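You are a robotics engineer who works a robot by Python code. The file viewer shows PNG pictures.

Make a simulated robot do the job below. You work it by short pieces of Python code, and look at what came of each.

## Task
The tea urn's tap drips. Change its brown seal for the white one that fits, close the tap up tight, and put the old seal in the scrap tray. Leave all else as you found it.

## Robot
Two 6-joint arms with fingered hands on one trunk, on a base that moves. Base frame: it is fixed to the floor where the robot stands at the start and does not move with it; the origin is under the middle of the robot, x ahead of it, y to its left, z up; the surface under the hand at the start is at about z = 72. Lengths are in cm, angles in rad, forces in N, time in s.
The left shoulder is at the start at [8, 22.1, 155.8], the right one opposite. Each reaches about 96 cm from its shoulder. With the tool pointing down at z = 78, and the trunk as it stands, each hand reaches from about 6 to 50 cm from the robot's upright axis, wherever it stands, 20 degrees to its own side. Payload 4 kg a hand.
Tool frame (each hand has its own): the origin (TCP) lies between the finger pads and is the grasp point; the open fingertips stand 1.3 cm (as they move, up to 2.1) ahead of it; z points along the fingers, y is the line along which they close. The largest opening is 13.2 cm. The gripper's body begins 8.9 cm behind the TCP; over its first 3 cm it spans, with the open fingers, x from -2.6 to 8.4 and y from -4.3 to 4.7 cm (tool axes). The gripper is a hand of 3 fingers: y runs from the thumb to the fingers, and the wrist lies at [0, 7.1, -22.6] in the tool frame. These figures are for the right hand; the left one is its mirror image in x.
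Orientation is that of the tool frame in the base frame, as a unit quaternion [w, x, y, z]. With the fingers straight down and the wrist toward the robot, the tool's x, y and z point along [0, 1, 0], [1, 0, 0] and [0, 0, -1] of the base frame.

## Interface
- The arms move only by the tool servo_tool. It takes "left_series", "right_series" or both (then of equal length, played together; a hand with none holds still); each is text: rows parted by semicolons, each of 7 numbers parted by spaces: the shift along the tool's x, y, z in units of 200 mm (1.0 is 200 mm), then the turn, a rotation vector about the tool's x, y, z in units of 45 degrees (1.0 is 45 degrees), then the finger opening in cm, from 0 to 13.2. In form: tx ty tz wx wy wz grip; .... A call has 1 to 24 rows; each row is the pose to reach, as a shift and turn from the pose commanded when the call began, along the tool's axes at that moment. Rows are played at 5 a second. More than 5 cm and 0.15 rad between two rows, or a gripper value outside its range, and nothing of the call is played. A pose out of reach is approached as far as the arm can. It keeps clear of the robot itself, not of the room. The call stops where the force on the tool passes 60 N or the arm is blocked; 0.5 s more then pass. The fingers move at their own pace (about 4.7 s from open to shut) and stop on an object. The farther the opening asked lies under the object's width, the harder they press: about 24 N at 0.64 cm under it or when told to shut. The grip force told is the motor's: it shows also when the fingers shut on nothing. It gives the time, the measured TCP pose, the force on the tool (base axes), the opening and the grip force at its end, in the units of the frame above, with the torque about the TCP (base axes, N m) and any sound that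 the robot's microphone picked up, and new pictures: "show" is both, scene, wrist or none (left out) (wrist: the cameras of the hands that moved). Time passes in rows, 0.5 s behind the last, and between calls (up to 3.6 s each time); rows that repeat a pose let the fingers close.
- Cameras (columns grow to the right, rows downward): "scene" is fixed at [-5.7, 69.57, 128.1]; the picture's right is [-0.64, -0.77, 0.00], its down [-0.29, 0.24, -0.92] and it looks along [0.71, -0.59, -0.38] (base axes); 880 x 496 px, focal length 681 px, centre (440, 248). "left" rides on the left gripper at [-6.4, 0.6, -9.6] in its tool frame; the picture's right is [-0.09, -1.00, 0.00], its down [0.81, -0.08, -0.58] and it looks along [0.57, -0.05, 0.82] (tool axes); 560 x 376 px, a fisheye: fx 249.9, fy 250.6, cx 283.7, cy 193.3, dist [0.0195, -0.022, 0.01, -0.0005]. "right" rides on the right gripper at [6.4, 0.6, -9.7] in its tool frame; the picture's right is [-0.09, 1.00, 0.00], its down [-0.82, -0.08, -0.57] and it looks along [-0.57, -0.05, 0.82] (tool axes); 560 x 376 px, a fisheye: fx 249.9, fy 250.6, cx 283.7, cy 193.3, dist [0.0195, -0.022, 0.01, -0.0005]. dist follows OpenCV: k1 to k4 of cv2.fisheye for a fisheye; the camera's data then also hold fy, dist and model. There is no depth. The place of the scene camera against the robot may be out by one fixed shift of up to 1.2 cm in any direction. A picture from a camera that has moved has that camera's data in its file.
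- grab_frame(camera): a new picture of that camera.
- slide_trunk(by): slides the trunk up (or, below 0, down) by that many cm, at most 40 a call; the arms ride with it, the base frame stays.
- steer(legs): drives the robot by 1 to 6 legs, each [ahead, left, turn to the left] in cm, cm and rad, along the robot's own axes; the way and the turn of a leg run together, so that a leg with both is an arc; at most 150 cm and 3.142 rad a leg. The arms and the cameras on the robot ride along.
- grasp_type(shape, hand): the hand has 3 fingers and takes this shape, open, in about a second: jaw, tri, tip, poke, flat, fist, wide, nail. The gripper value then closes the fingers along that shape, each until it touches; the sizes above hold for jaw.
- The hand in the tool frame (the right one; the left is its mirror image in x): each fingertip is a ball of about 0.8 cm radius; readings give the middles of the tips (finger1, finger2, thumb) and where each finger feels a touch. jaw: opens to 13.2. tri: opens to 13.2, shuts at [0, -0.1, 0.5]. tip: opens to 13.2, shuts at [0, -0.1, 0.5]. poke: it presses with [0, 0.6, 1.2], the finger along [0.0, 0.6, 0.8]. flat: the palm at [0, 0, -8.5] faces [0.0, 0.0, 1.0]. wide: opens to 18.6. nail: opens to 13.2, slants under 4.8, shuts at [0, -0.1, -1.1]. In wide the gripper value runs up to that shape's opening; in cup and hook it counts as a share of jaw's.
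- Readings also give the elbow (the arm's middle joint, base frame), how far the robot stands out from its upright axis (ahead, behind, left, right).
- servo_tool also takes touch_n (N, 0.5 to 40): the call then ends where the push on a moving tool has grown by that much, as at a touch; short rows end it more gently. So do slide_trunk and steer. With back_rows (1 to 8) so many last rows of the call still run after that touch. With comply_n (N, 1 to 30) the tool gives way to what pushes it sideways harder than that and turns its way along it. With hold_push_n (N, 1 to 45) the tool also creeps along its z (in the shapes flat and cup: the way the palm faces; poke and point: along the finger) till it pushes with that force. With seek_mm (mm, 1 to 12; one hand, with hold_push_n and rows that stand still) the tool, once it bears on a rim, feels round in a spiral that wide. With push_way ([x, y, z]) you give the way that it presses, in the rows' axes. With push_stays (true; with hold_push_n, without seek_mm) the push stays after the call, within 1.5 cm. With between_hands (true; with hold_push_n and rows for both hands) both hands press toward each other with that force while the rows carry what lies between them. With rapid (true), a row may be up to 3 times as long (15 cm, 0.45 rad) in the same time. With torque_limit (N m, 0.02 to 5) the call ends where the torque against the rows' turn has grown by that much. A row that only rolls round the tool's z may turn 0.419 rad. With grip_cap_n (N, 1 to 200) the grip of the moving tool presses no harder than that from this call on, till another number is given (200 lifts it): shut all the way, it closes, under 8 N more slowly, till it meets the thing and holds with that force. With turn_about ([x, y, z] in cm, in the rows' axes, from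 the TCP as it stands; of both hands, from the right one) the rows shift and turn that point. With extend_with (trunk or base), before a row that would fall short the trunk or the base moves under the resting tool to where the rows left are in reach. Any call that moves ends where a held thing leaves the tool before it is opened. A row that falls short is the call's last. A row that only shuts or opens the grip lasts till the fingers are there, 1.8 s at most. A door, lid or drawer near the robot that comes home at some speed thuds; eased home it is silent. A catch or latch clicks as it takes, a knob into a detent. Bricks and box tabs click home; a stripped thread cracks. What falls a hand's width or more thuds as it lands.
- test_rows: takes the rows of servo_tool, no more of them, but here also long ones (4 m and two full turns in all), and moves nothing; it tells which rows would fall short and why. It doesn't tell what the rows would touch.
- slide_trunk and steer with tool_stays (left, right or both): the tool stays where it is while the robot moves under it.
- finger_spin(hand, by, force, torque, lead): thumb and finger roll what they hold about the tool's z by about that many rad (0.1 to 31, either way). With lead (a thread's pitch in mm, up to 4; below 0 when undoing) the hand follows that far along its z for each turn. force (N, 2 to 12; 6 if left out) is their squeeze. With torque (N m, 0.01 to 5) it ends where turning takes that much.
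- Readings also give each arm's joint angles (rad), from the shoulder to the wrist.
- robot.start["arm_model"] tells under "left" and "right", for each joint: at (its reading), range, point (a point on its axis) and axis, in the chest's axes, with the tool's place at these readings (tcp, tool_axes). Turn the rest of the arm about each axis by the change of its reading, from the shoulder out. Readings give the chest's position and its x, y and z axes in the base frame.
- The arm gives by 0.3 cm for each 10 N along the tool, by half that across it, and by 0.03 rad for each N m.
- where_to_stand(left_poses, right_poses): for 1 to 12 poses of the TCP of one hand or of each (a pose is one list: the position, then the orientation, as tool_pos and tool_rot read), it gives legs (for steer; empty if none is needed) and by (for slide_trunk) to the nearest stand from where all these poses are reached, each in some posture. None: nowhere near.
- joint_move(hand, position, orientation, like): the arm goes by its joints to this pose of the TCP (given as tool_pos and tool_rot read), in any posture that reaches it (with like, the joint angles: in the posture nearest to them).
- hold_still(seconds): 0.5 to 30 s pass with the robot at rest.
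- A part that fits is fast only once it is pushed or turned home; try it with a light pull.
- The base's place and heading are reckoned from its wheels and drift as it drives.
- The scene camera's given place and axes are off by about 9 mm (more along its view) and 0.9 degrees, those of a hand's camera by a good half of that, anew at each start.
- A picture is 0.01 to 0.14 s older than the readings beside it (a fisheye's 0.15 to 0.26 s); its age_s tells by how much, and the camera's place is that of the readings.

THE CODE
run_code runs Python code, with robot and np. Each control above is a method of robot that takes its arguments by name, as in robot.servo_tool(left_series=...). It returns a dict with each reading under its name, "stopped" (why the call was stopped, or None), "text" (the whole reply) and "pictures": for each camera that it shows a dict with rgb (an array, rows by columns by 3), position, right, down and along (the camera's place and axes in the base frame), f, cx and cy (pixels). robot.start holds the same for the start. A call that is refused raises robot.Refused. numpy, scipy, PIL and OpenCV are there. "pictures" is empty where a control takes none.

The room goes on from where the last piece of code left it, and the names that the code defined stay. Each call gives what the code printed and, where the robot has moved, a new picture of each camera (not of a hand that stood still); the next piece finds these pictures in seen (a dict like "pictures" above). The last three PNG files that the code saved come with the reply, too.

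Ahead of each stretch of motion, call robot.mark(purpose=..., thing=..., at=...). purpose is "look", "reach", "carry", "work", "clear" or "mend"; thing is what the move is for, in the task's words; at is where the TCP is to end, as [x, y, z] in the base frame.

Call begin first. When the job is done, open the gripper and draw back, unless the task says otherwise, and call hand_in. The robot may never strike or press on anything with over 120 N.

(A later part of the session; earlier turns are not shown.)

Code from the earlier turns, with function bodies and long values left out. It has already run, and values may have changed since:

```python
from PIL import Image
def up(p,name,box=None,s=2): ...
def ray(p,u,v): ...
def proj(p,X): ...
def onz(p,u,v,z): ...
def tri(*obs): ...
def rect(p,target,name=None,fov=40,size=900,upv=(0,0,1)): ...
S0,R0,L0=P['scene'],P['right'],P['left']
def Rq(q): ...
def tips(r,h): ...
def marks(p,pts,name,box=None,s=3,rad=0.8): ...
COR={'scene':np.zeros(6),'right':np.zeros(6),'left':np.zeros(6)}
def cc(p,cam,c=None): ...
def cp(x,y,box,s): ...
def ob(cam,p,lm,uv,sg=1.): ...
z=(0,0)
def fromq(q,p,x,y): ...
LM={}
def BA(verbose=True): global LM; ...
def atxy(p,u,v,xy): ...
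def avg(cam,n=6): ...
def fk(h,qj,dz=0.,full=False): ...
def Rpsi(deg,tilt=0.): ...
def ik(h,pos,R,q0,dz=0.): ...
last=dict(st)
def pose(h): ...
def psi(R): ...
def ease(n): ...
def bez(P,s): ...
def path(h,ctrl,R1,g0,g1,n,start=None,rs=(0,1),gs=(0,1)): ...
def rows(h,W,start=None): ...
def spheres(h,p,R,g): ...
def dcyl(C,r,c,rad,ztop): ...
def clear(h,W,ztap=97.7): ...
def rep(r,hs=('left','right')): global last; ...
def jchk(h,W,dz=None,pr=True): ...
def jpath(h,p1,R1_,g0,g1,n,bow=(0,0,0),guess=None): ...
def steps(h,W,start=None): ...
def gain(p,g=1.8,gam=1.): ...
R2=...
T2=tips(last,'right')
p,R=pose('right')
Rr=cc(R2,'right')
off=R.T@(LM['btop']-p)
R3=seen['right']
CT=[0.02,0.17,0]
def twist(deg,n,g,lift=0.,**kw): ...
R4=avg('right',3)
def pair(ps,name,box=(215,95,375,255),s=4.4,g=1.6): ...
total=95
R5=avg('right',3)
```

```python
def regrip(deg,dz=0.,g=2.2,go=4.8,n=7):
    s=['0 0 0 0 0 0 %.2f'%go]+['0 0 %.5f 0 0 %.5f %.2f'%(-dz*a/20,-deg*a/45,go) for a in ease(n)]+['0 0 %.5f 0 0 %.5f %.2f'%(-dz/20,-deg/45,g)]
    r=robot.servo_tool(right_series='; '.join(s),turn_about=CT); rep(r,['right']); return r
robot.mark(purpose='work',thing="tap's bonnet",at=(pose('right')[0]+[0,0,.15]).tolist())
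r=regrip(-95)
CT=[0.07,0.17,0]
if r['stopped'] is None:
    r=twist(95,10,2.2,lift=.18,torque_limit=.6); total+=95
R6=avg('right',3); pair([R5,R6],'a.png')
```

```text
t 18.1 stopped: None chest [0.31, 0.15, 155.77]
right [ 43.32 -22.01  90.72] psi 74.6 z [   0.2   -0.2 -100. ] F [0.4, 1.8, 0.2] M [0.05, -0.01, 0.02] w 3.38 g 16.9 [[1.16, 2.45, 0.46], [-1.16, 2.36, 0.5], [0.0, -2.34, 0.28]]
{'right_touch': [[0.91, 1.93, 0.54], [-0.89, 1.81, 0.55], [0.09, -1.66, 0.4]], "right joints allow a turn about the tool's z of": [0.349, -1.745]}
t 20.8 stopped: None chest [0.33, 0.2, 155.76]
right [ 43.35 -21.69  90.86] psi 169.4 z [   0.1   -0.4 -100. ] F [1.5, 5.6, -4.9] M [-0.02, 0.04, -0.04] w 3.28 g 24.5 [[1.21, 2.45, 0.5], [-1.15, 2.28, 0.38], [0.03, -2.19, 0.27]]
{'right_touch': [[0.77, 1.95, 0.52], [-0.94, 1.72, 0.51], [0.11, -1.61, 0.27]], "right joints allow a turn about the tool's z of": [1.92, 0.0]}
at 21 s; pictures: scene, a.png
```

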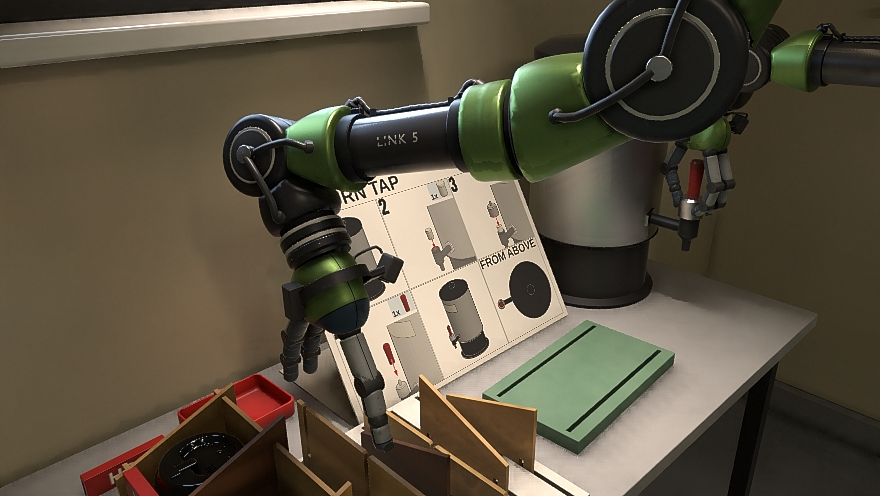

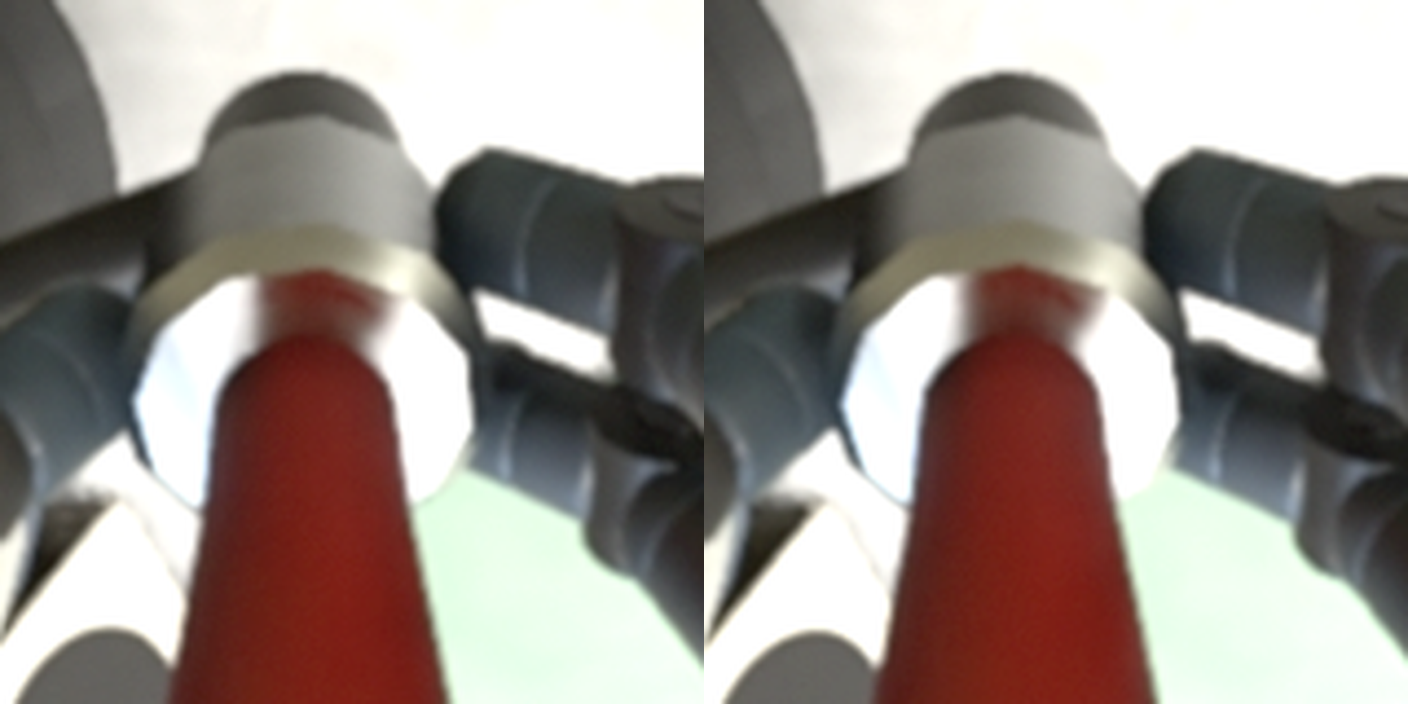

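```python
def regrip(deg,d=(0,0,0),g=2.2,go=4.8,n=7):
    dt=pose('right')[1].T@np.array(d)/20
    f=lambda a,gg:'%.5f %.5f %.5f 0 0 %.5f %.2f'%(*(dt*a),-deg*a/45,gg)
    s=[f(0,go)]+[f(a,go) for a in ease(n)]+[f(1,g)]
    r=robot.servo_tool(right_series='; '.join(s),turn_about=CT); rep(r,['right']); return r
robot.mark(purpose='work',thing="tap's bonnet",at=(pose('right')[0]+[0,0,.05]).tolist())
r=regrip(-95,(0,.07,-.13))
if r['stopped'] is None:
    r=twist(95,10,2.2,lift=.18,torque_limit=.6); total+=95
R7=avg('right',3); pair([R6,R7],'a.png')
```

```text
t 25.4 stopped: None chest [0.26, -0.04, 155.87]
right [ 43.15 -21.77  90.79] psi 74.4 z [  -0.3   -0.4 -100. ] F [-0.7, -1.6, 0.4] M [0.09, -0.02, 0.04] w 3.33 g 24.0 [[1.21, 2.45, 0.5], [-1.15, 2.28, 0.38], [0.0, -2.4, 0.23]]
{'right_touch': [[0.88, 1.94, 0.45], [-0.95, 1.78, 0.4], [0.06, -1.84, 0.27]], "right joints allow a turn about the tool's z of": [0.349, -1.745]}
t 28.1 stopped: None chest [0.27, 0.15, 155.78]
right [ 43.48 -21.78  90.84] psi 169.1 z [  -0.1    0.4 -100. ] F [-2.0, -0.1, -1.4] M [0.03, 0.06, 0.02] w 3.28 g 23.9 [[1.21, 2.45, 0.5], [-1.23, 2.33, 0.43], [-0.06, -2.32, 0.28]]
{'right_touch': [[0.85, 1.98, 0.53], [-1.03, 1.76, 0.42], [0.1, -1.69, 0.33]], "right joints allow a turn about the tool's z of": [1.92, 0.0]}
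at 28 s; pictures: scene, a.png
```

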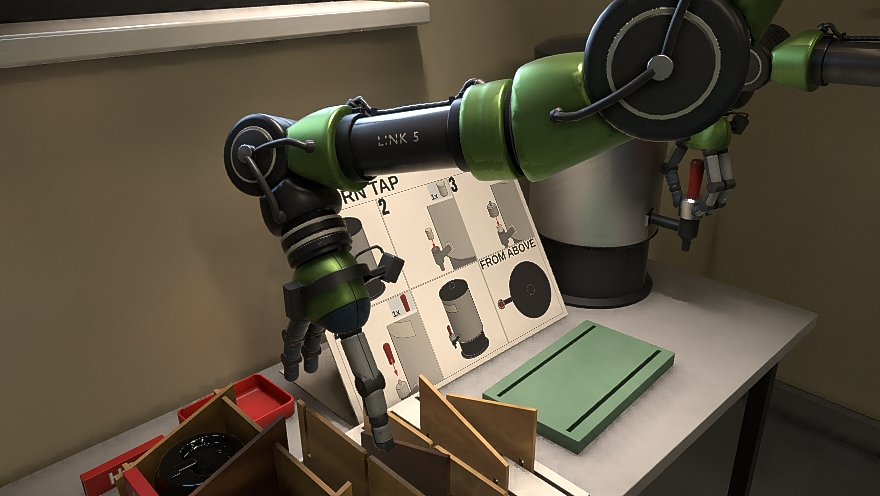

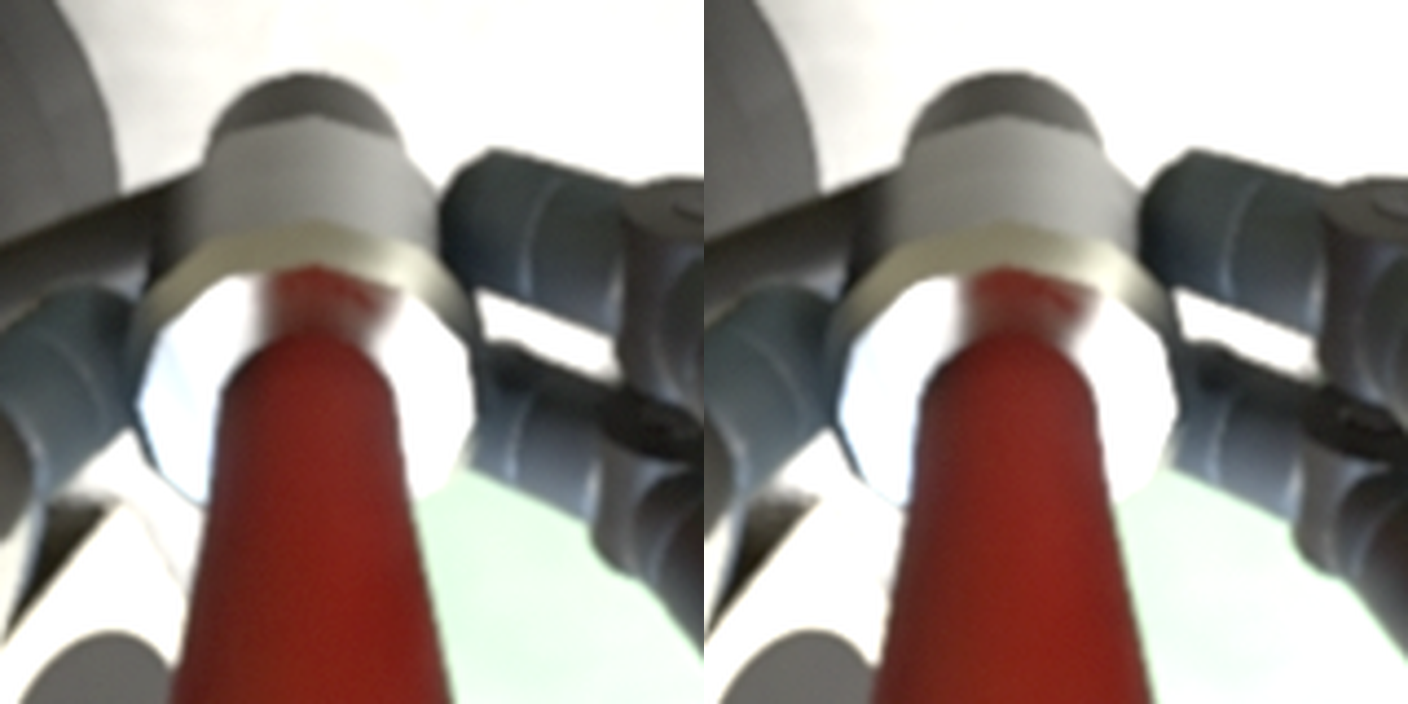

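```python
def shift(h,d,n,g,**kw):
    p,R=pose(h); dt=R.T@np.array(d,float)/20
    gs=g if isinstance(g,(list,tuple,np.ndarray)) else [g]*n
    s='; '.join('%.5f %.5f %.5f 0 0 0 %.2f'%(*(dt*a),gg) for a,gg in zip(ease(n),gs))
    r=robot.servo_tool(**{h+'_series':s},**kw); rep(r,[h]); return r
OFFPOSE=pose('right'); S7=avg('scene',3)
robot.mark(purpose='work',thing="tap's bonnet",at=(pose('right')[0]+[0,0,3.6]).tolist())
r=shift('right',(0,0,3.6),14,2.2,touch_n=6)
R8=avg('right',3); pair([R7,R8],'a.png'); S8=avg('scene',3); pair([S7,S8],'b.png',(640,120,760,260),6,1.2)
```

```text
t 29.3 stopped: stopped in row 4 (right hand): the force on the tool changed by as much as was asked; the commanded pose now lies on the row's line, as far along as the tool got chest [0.26, 0.17, 155.8]
right [ 43.48 -21.79  90.85] psi 169.1 z [   0.2    0.4 -100. ] F [-1.6, 0.7, -1.1] M [0.03, 0.08, 0.03] w 3.23 g 23.8 [[1.21, 2.45, 0.5], [-1.23, 2.33, 0.43], [-0.06, -2.32, 0.28]]
{'right_touch': [[0.86, 1.99, 0.54], [-1.05, 1.77, 0.49], [0.05, -1.71, 0.26]], "right joints allow a turn about the tool's z of": [1.92, 0.0], 'stopped in row 4 (right hand)': "the force on the tool changed by as much as was asked; the commanded pose now lies on the row's line, as far along as the tool got"}
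at 29 s; pictures: scene, a.png, b.png
```

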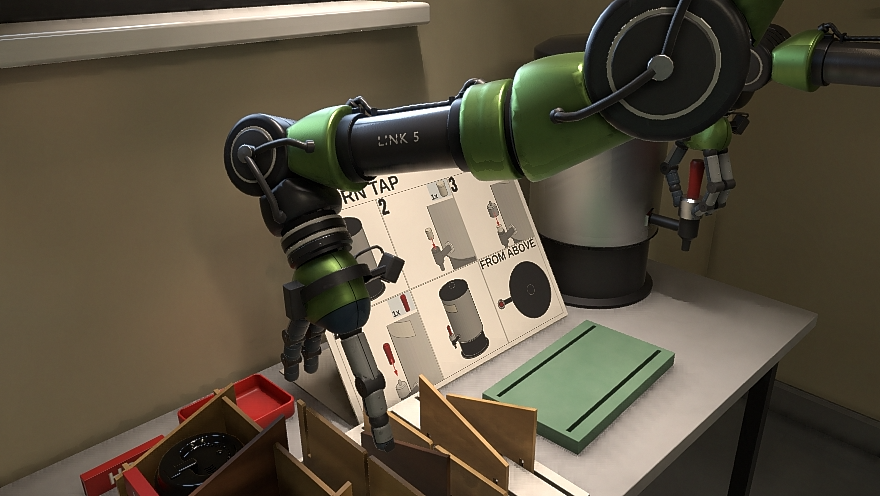

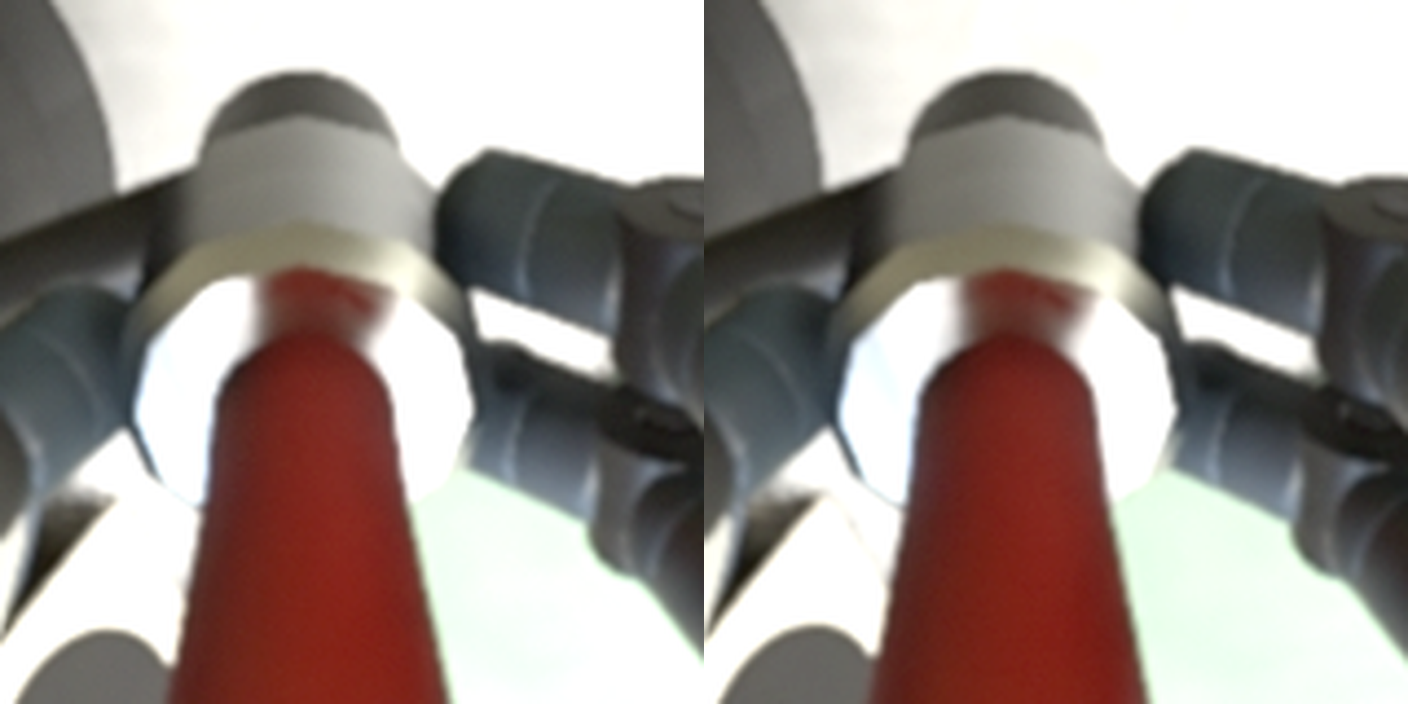

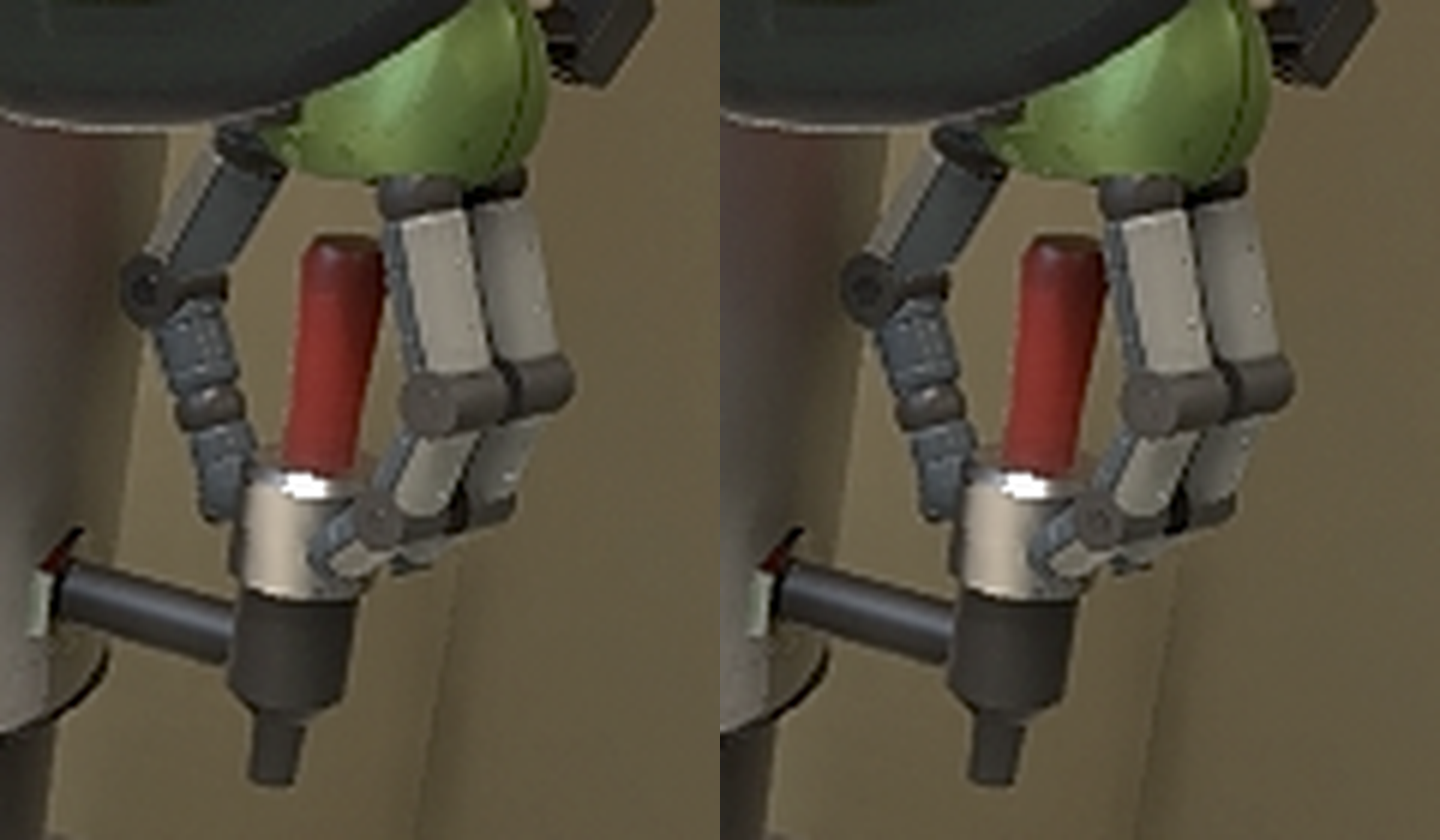

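```python
def redtop(p):
    a=p['rgb'].astype(float)[150:175,694:701]; r_=(a[...,0]-a[...,1]).mean(1); r_=(r_-r_[:4].mean()); return r_.round(0)
def bonlow(p):
    a=p['rgb'].astype(float)[214:226,683:690].mean((1,2)); return a.round(0)
print(bonlow(S0),bonlow(S8))
robot.mark(purpose='work',thing="tap's bonnet",at=(pose('right')[0]+[0,0,.2]).tolist())
r=regrip(-95,(0,0,-.03))
if r['stopped'] is None:
    r=twist(95,10,2.2,lift=.25,torque_limit=.6); total+=95
R9=avg('right',3); pair([R8,R9],'a.png'); S9=avg('scene',3); print(bonlow(S9))
```

```text
[119. 120. 120. 120. 124. 126.  41.  14.  18.  20.  20.  23.] [112. 113. 114. 117. 118.  46.  15.  21.  21.  22.  25.  26.]
t 33.2 stopped: None chest [0.47, -0.04, 155.78]
right [ 43.19 -22.13  91.07] psi 74.0 z [  -0.2    0.2 -100. ] F [2.6, -2.0, 0.7] M [0.1, -0.03, 0.01] w 3.24 g 24.1 [[1.26, 2.5, 0.47], [-1.23, 2.33, 0.43], [-0.06, -2.32, 0.28]]
{'right_touch': [[0.97, 2.03, 0.5], [-0.79, 1.84, 0.5], [0.2, -1.73, 0.3]], "right joints allow a turn about the tool's z of": [0.349, -1.745]}
t 35.9 stopped: None chest [0.37, 0.13, 155.81]
right [ 43.45 -21.71  90.98] psi 169.3 z [  -0.4   -0.1 -100. ] F [1.2, 2.2, -3.4] M [0.02, 0.07, -0.02] w 3.17 g 23.5 [[1.26, 2.5, 0.47], [-1.23, 2.33, 0.43], [-0.06, -2.32, 0.28]]
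{'right_touch': [[0.99, 2.02, 0.5], [-0.79, 1.91, 0.43], [0.09, -1.69, 0.35]], "right joints allow a turn about the tool's z of": [1.92, 0.0]}
[112. 114. 115. 122. 103.  25.  18.  21.  22.  23.  25.  26.]
at 36 s; pictures: scene, a.png
```

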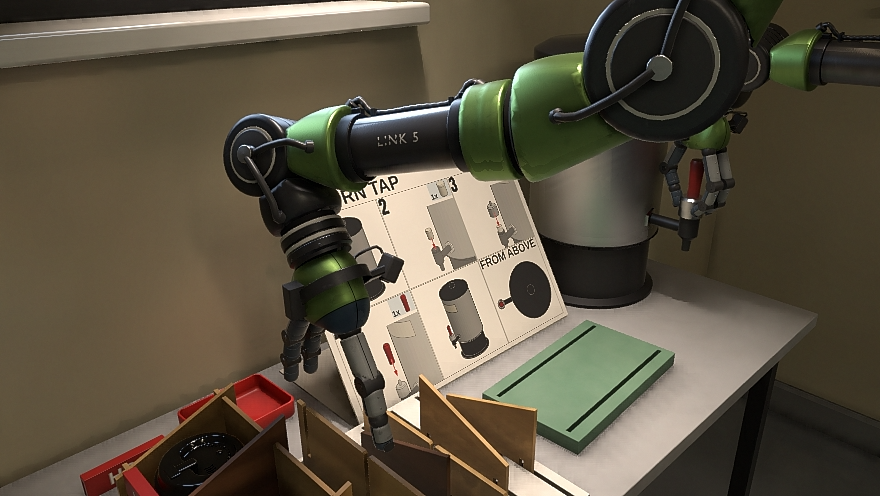

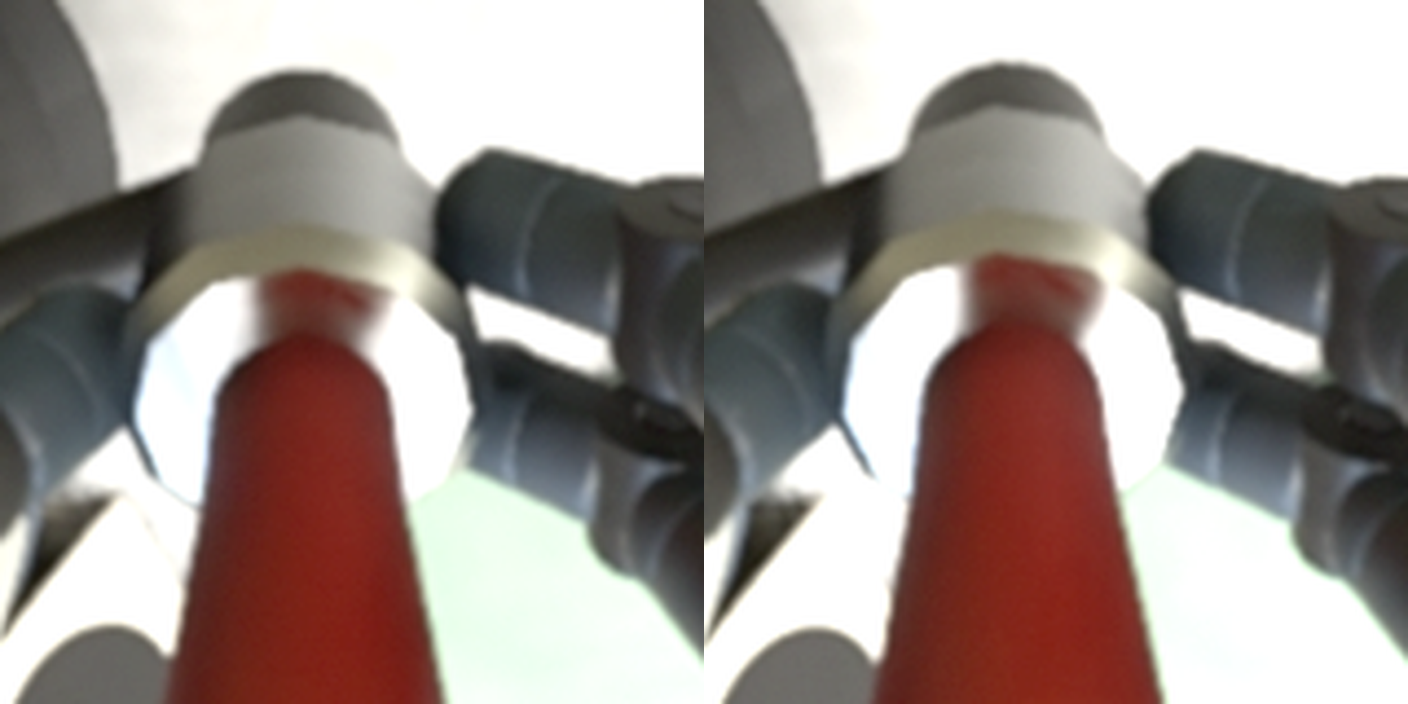

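```python
robot.mark(purpose='work',thing="tap's bonnet",at=(pose('right')[0]+[0,0,.1]).tolist())
r=regrip(-95,(0,0,-.27))
if r['stopped'] is None:
    r=twist(95,10,2.2,lift=.32,torque_limit=.6); total+=95
R10=avg('right',3); pair([R9,R10],'a.png'); S10=avg('scene',3); print(total,bonlow(S10))
```

```text
t 40.1 stopped: None chest [0.28, 0.05, 155.75]
right [ 43.32 -21.95  91.  ] psi 74.3 z [   0.4    0.1 -100. ] F [-0.4, -1.9, 1.1] M [0.06, 0.01, -0.01] w 3.34 g 24.0 [[1.26, 2.5, 0.47], [-1.18, 2.38, 0.41], [-0.06, -2.32, 0.28]]
{'right_touch': [[1.0, 2.05, 0.47], [-0.85, 1.86, 0.32], [0.02, -1.75, 0.26]], "right joints allow a turn about the tool's z of": [0.349, -1.745]}
t 42.7 stopped: None chest [0.34, 0.13, 155.79]
right [ 43.52 -21.58  91.12] psi 169.0 z [   0.1   -0.2 -100. ] F [1.3, 4.0, -5.3] M [0.03, 0.02, -0.09] w 3.33 g 23.5 [[1.19, 2.4, 0.5], [-1.18, 2.38, 0.41], [-0.06, -2.32, 0.28]]
{'right_touch': [[1.02, 2.03, 0.49], [-0.82, 1.93, 0.41], [0.0, -1.66, 0.29]], "right joints allow a turn about the tool's z of": [1.92, 0.0]}
475 [118. 119. 121. 132.  83.  16.  19.  22.  22.  24.  26.  26.]
at 43 s; pictures: scene, a.png
```

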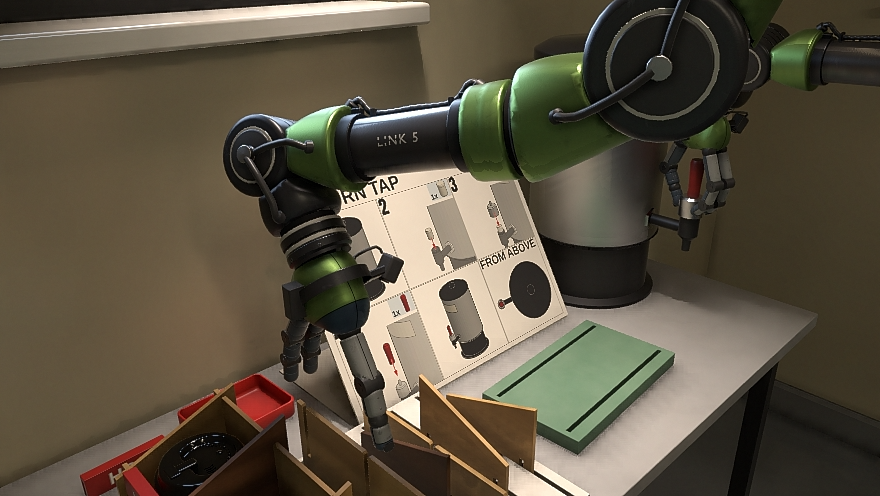

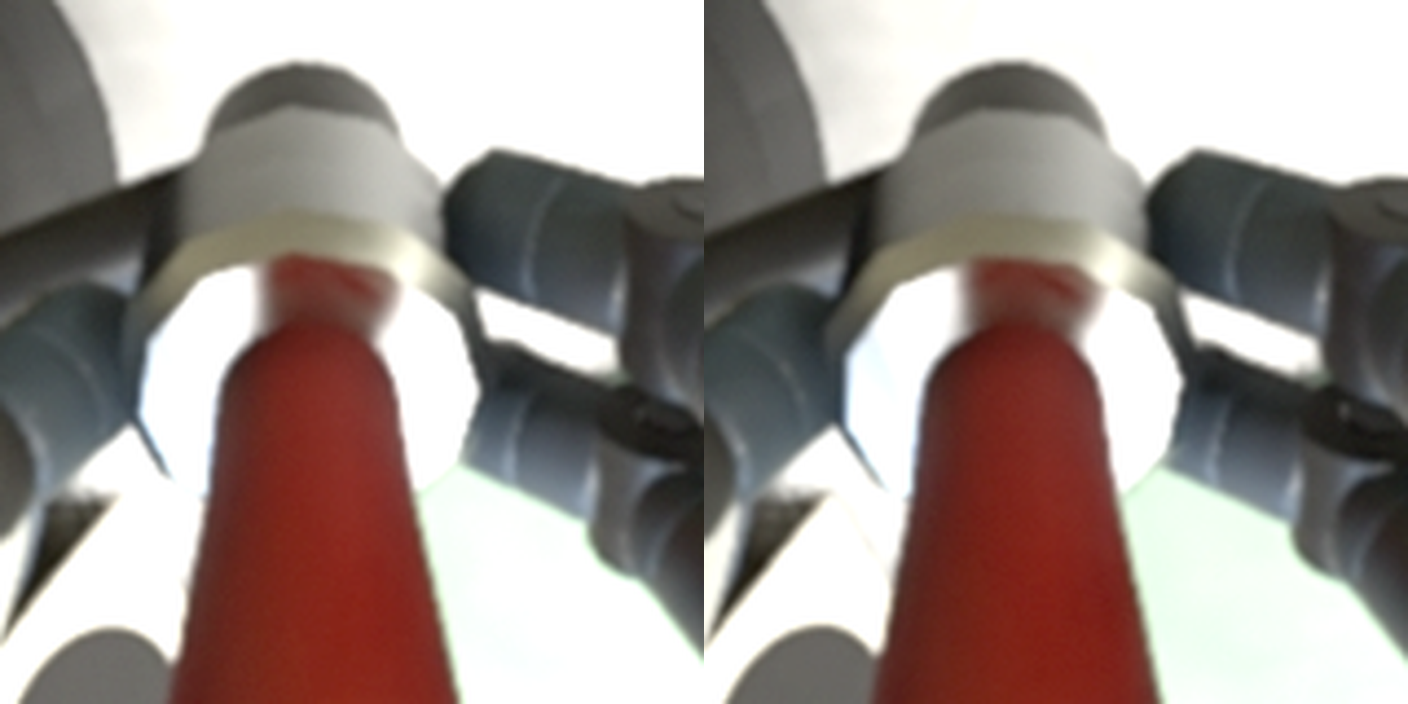

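```python
robot.mark(purpose='work',thing="tap's bonnet",at=(pose('right')[0]+[0,0,.1]).tolist())
r=regrip(-95,(0.02,0.03,-.28))
if r['stopped'] is None:
    r=twist(95,10,2.2,lift=.34,torque_limit=.6); total+=95
R11=avg('right',3); pair([R10,R11],'a.png'); S11=avg('scene',3); print(total,bonlow(S11))
```

```text
t 47.8 stopped: None chest [0.23, 0.12, 155.85]
right [ 43.27 -21.98  90.79] psi 74.3 z [   0.6    0.3 -100. ] F [-0.9, -1.8, -0.3] M [0.08, 0.0, -0.04] w 2.94 g 24.3 [[1.21, 2.23, 0.62], [-1.31, 2.25, 0.52], [0.01, -2.33, 0.31]]
{'right_touch': [[0.91, 1.83, 0.59], [-0.83, 1.85, 0.49], [-0.06, -1.67, 0.36]], "right joints allow a turn about the tool's z of": [0.349, -1.745]}
t 50.4 stopped: None chest [0.38, 0.0, 155.85]
right [ 43.41 -21.72  90.99] psi 169.1 z [  -0.4    0.2 -100. ] F [-0.4, 2.2, -5.9] M [0.03, 0.07, -0.08] w 2.89 g 23.8 [[1.21, 2.23, 0.62], [-1.31, 2.25, 0.52], [0.01, -2.33, 0.31]]
{'right_touch': [[0.89, 1.89, 0.59], [-0.95, 1.77, 0.53], [-0.02, -1.68, 0.36]], "right joints allow a turn about the tool's z of": [1.92, 0.0]}
570 [113. 114. 118. 117.  41.  16.  20.  21.  22.  24.  26.  26.]
at 50 s; pictures: scene, right, a.png
```

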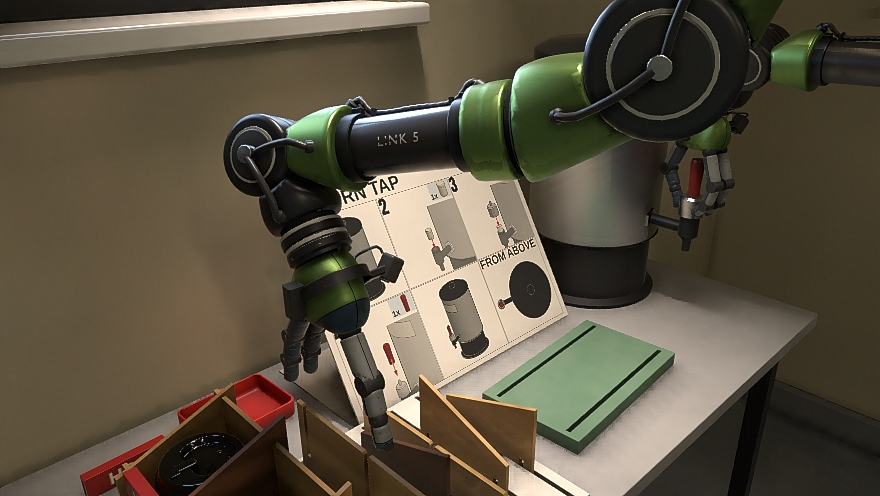

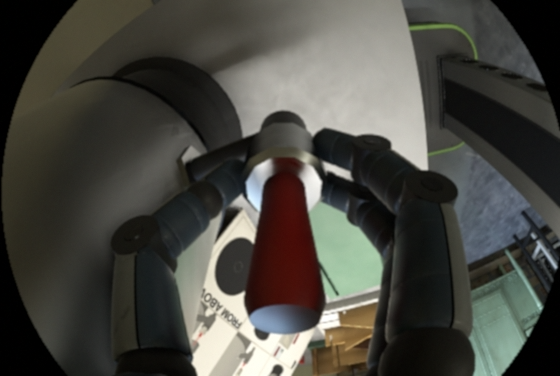

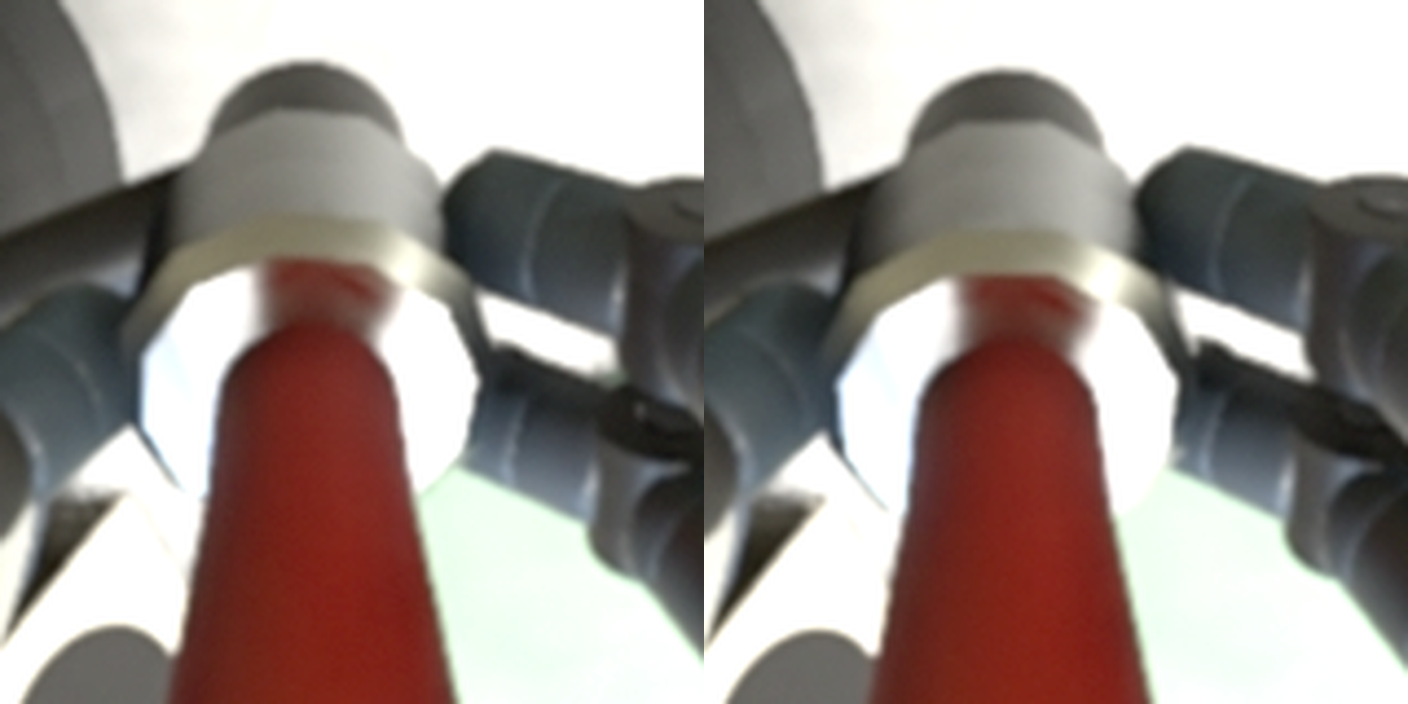

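```python
for i in range(2):
    robot.mark(purpose='work',thing="tap's bonnet",at=(pose('right')[0]+[0,0,.1]).tolist())
    r=regrip(-95,(0,0,-.28))
    if r['stopped']: break
    r=twist(95,10,2.0,lift=.34,torque_limit=.6); total+=95
    S12=avg('scene',3); print(total,bonlow(S12))
    if r['stopped'] or r['right_wrist_force'][2]>-3: break
R12=avg('right',3); pair([R11,R12],'a.png')
```

```text
t 54.6 stopped: None chest [0.36, -0.02, 155.85]
right [ 43.12 -22.06  91.07] psi 74.1 z [   0.2   -0.  -100. ] F [0.0, 0.7, 0.6] M [0.03, -0.03, -0.02] w 3.21 g 24.1 [[1.17, 2.38, 0.53], [-1.27, 2.28, 0.53], [-0.01, -2.22, 0.37]]
{'right_touch': [[0.81, 1.94, 0.49], [-0.89, 1.89, 0.53], [-0.04, -1.7, 0.28]], "right joints allow a turn about the tool's z of": [0.349, -1.745]}
t 57.4 stopped: None chest [0.36, 0.0, 155.85]
right [ 43.41 -21.73  91.12] psi 169.4 z [   0.    0. -100.] F [-2.1, 1.4, -7.3] M [0.03, 0.08, -0.05] w 3.18 g 24.4 [[1.17, 2.38, 0.53], [-1.27, 2.28, 0.53], [-0.01, -2.22, 0.37]]
{'right_touch': [[0.91, 1.93, 0.48], [-0.94, 1.83, 0.56], [0.06, -1.78, 0.26]], "right joints allow a turn about the tool's z of": [1.92, 0.0]}
665 [116. 118. 126. 107.  21.  18.  21.  22.  22.  26.  26.  27.]
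t 61.6 stopped: None chest [0.34, -0.02, 155.85]
right [ 43.37 -21.91  91.07] psi 74.3 z [  -0.4    0.3 -100. ] F [-0.2, -1.5, -0.3] M [0.06, 0.01, 0.03] w 3.31 g 16.1 [[1.23, 2.49, 0.55], [-1.22, 2.25, 0.38], [0.01, -2.31, 0.33]]
{'right_touch': [[0.75, 1.99, 0.43], [-0.88, 1.72, 0.48], [0.02, -1.69, 0.23]], "right joints allow a turn about the tool's z of": [0.349, -1.745]}
t 64.4 stopped: None chest [0.36, -0.02, 155.85]
right [ 43.42 -21.54  91.05] psi 169.3 z [  -0.3    0.  -100. ] F [-0.4, 2.2, -6.4] M [0.04, 0.05, -0.03] w 3.3 g 23.9 [[1.13, 2.49, 0.49], [-1.24, 2.2, 0.45], [0.01, -2.31, 0.33]]
{'right_touch': [[0.84, 2.01, 0.5], [-0.9, 1.68, 0.41], [-0.04, -1.76, 0.28]], "right joints allow a turn about the tool's z of": [1.92, 0.0]}
760 [112. 116. 126.  78.  16.  18.  21.  21.  23.  25.  25.  26.]
at 64 s; pictures: scene, right, a.png
```

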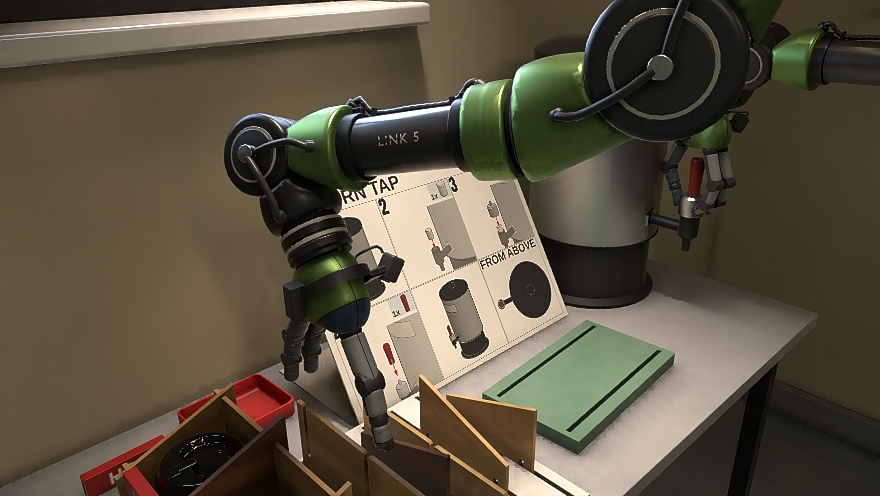

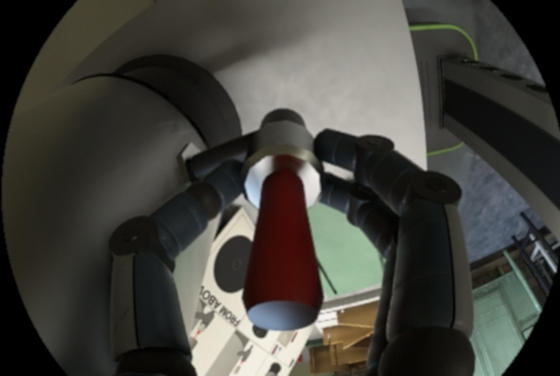

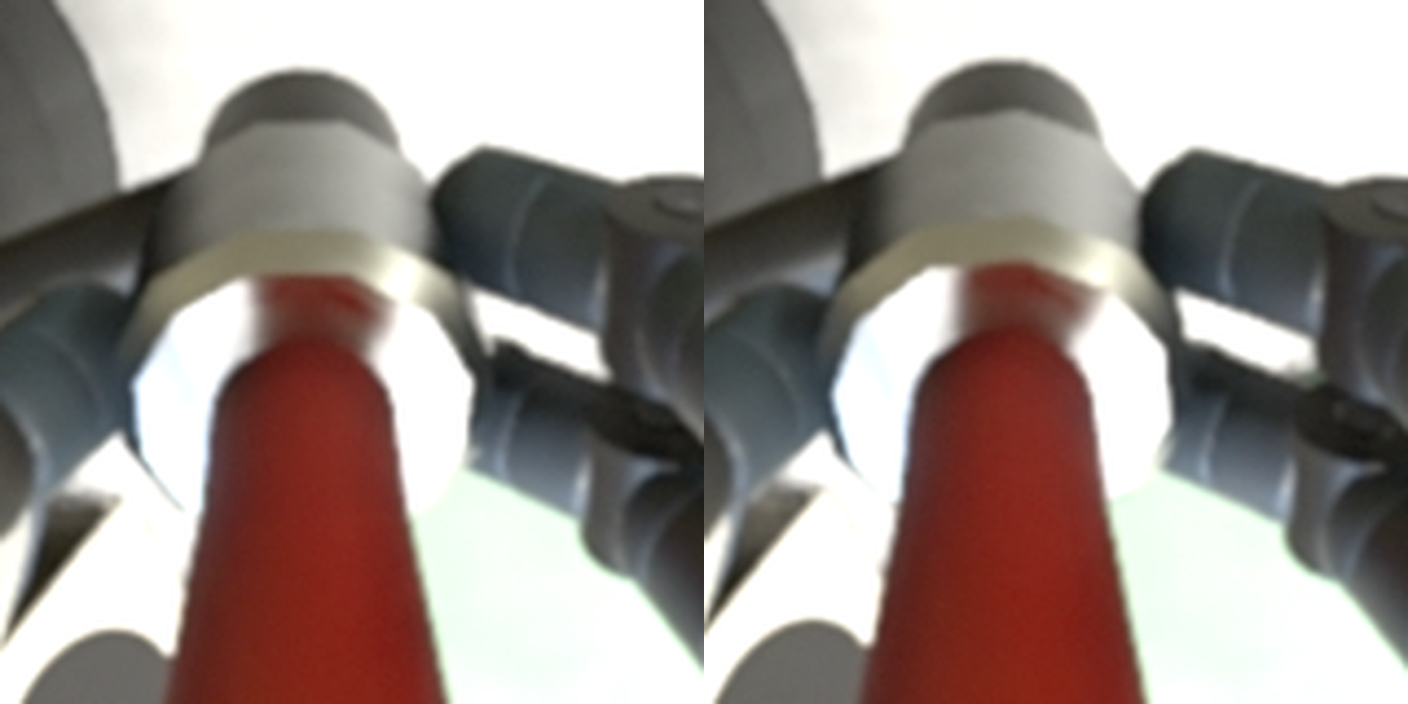

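```python
def edge(p):
    a=bonlow(p); hi=a[:2].mean(); return float(((a[:8]-21)/(hi-21)).sum())
e0=edge(S12); print(edge(S0),e0)
for i in range(4):
    robot.mark(purpose='work',thing="tap's bonnet",at=(pose('right')[0]+[0,0,.1]).tolist())
    r=regrip(-95,(0,0,-.28))
    if r['stopped']: break
    r=twist(95,10,2.0,lift=.33,torque_limit=.6); total+=95
    S13=avg('scene',3); e1=edge(S13); print(total,bonlow(S13),e1)
    if r['stopped'] or r['right_wrist_force'][2]>-3 or not .12<e0-e1<.7: break
    e0=e1
R13=avg('right',3); pair([R12,R13],'a.png'); pair([S8,S13],'b.png',(640,120,760,260),6,1.2)
```

```text
6.253807106598986 3.655913978494624
t 68.7 stopped: None chest [0.39, 0.05, 155.84]
right [ 43.27 -21.83  91.12] psi 74.4 z [   0.6    0.3 -100. ] F [0.0, -2.4, -0.9] M [0.07, -0.01, 0.07] w 3.38 g 24.2 [[1.22, 2.38, 0.45], [-1.24, 2.2, 0.45], [0.01, -2.31, 0.33]]
{'right_touch': [[0.81, 2.0, 0.45], [-1.07, 1.79, 0.42], [0.03, -1.75, 0.36]], "right joints allow a turn about the tool's z of": [0.349, -1.745]}
t 71.7 stopped: None chest [0.35, 0.04, 155.81]
right [ 43.35 -21.67  91.12] psi 169.1 z [   0.1   -0.2 -100. ] F [-2.0, 3.1, -7.0] M [0.02, 0.08, -0.07] w 3.29 g 24.0 [[1.19, 2.39, 0.47], [-1.16, 2.29, 0.56], [0.01, -2.31, 0.33]]
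{'right_touch': [[0.72, 1.99, 0.44], [-0.87, 1.78, 0.51], [0.1, -1.69, 0.35]], "right joints allow a turn about the tool's z of": [1.92, 0.0]}
855 [115. 120. 122.  53.  16.  20.  21.  22.  24.  25.  26.  26.] 3.326424870466321
t 75.9 stopped: None chest [0.17, -0.0, 155.8]
right [ 43.3  -21.93  91.17] psi 74.3 z [   0.4   -0.1 -100. ] F [0.6, -2.5, 0.4] M [0.06, -0.05, 0.02] w 3.33 g 24.3 [[1.19, 2.39, 0.47], [-1.24, 2.28, 0.46], [0.01, -2.31, 0.33]]
{'right_touch': [[1.12, 1.86, 0.47], [-0.96, 1.83, 0.38], [0.07, -1.72, 0.34]], "right joints allow a turn about the tool's z of": [0.349, -1.745]}
t 78.6 stopped: None chest [0.23, 0.18, 155.75]
right [ 43.44 -21.63  91.36] psi 169.4 z [  -0.1    0.2 -100. ] F [-2.2, 5.4, -4.2] M [0.09, 0.17, -0.02] w 3.3 g 24.1 [[1.19, 2.39, 0.47], [-1.21, 2.33, 0.43], [0.01, -2.31, 0.33]]
{'right_touch': [[0.99, 1.87, 0.46], [-0.9, 1.8, 0.52], [0.09, -1.67, 0.24]], "right joints allow a turn about the tool's z of": [1.92, 0.0]}
950 [120. 128. 112.  32.  18.  21.  22.  22.  24.  25.  26.  26.] 2.9805825242718447
t 83.5 stopped: None chest [0.37, 0.08, 155.77]
right [ 43.2  -21.94  91.22] psi 74.4 z [   0.5    0.3 -100. ] F [1.1, 0.1, -0.2] M [0.04, -0.01, -0.02] w 3.3 g 17.2 [[1.19, 2.39, 0.47], [-1.19, 2.43, 0.47], [0.01, -2.31, 0.33]]
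{'right_touch': [[1.03, 1.93, 0.49], [-0.82, 1.92, 0.54], [0.12, -1.7, 0.26]], "right joints allow a turn about the tool's z of": [0.349, -1.745]}
t 86.1 stopped: None chest [0.35, 0.06, 155.77]
right [ 43.5  -21.71  91.37] psi 169.1 z [   0.3    0.3 -100. ] F [-1.2, 1.7, -9.8] M [0.06, 0.04, -0.01] w 3.21 g 23.9 [[1.19, 2.39, 0.47], [-1.27, 2.33, 0.55], [0.01, -2.31, 0.33]]
{'right_touch': [[0.96, 1.92, 0.4], [-0.81, 1.9, 0.59], [0.19, -1.66, 0.33]], "right joints allow a turn about the tool's z of": [1.92, 0.0]}
1045 [117. 126.  82.  24.  20.  22.  22.  23.  24.  25.  27.  27.] 2.6666666666666665
t 91.0 stopped: None chest [0.36, 0.06, 155.77]
right [ 43.52 -21.88  91.27] psi 74.4 z [   0.6    0.3 -100. ] F [0.5, -2.1, 0.1] M [0.07, -0.01, 0.0] w 3.31 g 17.4 [[1.19, 2.39, 0.47], [-1.17, 2.11, 0.48], [-0.03, -2.39, 0.29]]
{'right_touch': [[1.01, 1.9, 0.46], [-0.83, 1.76, 0.52], [0.02, -1.85, 0.27]], "right joints allow a turn about the tool's z of": [0.349, -1.745]}
t 93.6 stopped: None chest [0.13, 0.11, 155.79]
right [ 43.54 -21.82  91.62] psi 169.3 z [   0.2    0.1 -100. ] F [0.0, 0.9, -0.2] M [0.01, 0.02, -0.01] w 3.18 g 16.9 [[1.19, 2.39, 0.47], [-1.17, 2.11, 0.48], [-0.03, -2.39, 0.29]]
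{'right_touch': [[1.08, 1.97, 0.5], [-0.85, 1.72, 0.54], [0.16, -1.83, 0.36]], "right joints allow a turn about the tool's z of": [1.92, 0.0]}
1140 [32. 43. 44. 36. 26. 25. 25. 26. 26. 27. 27. 28.] 5.393939393939394
at 94 s; pictures: scene, right, a.png, b.png
```

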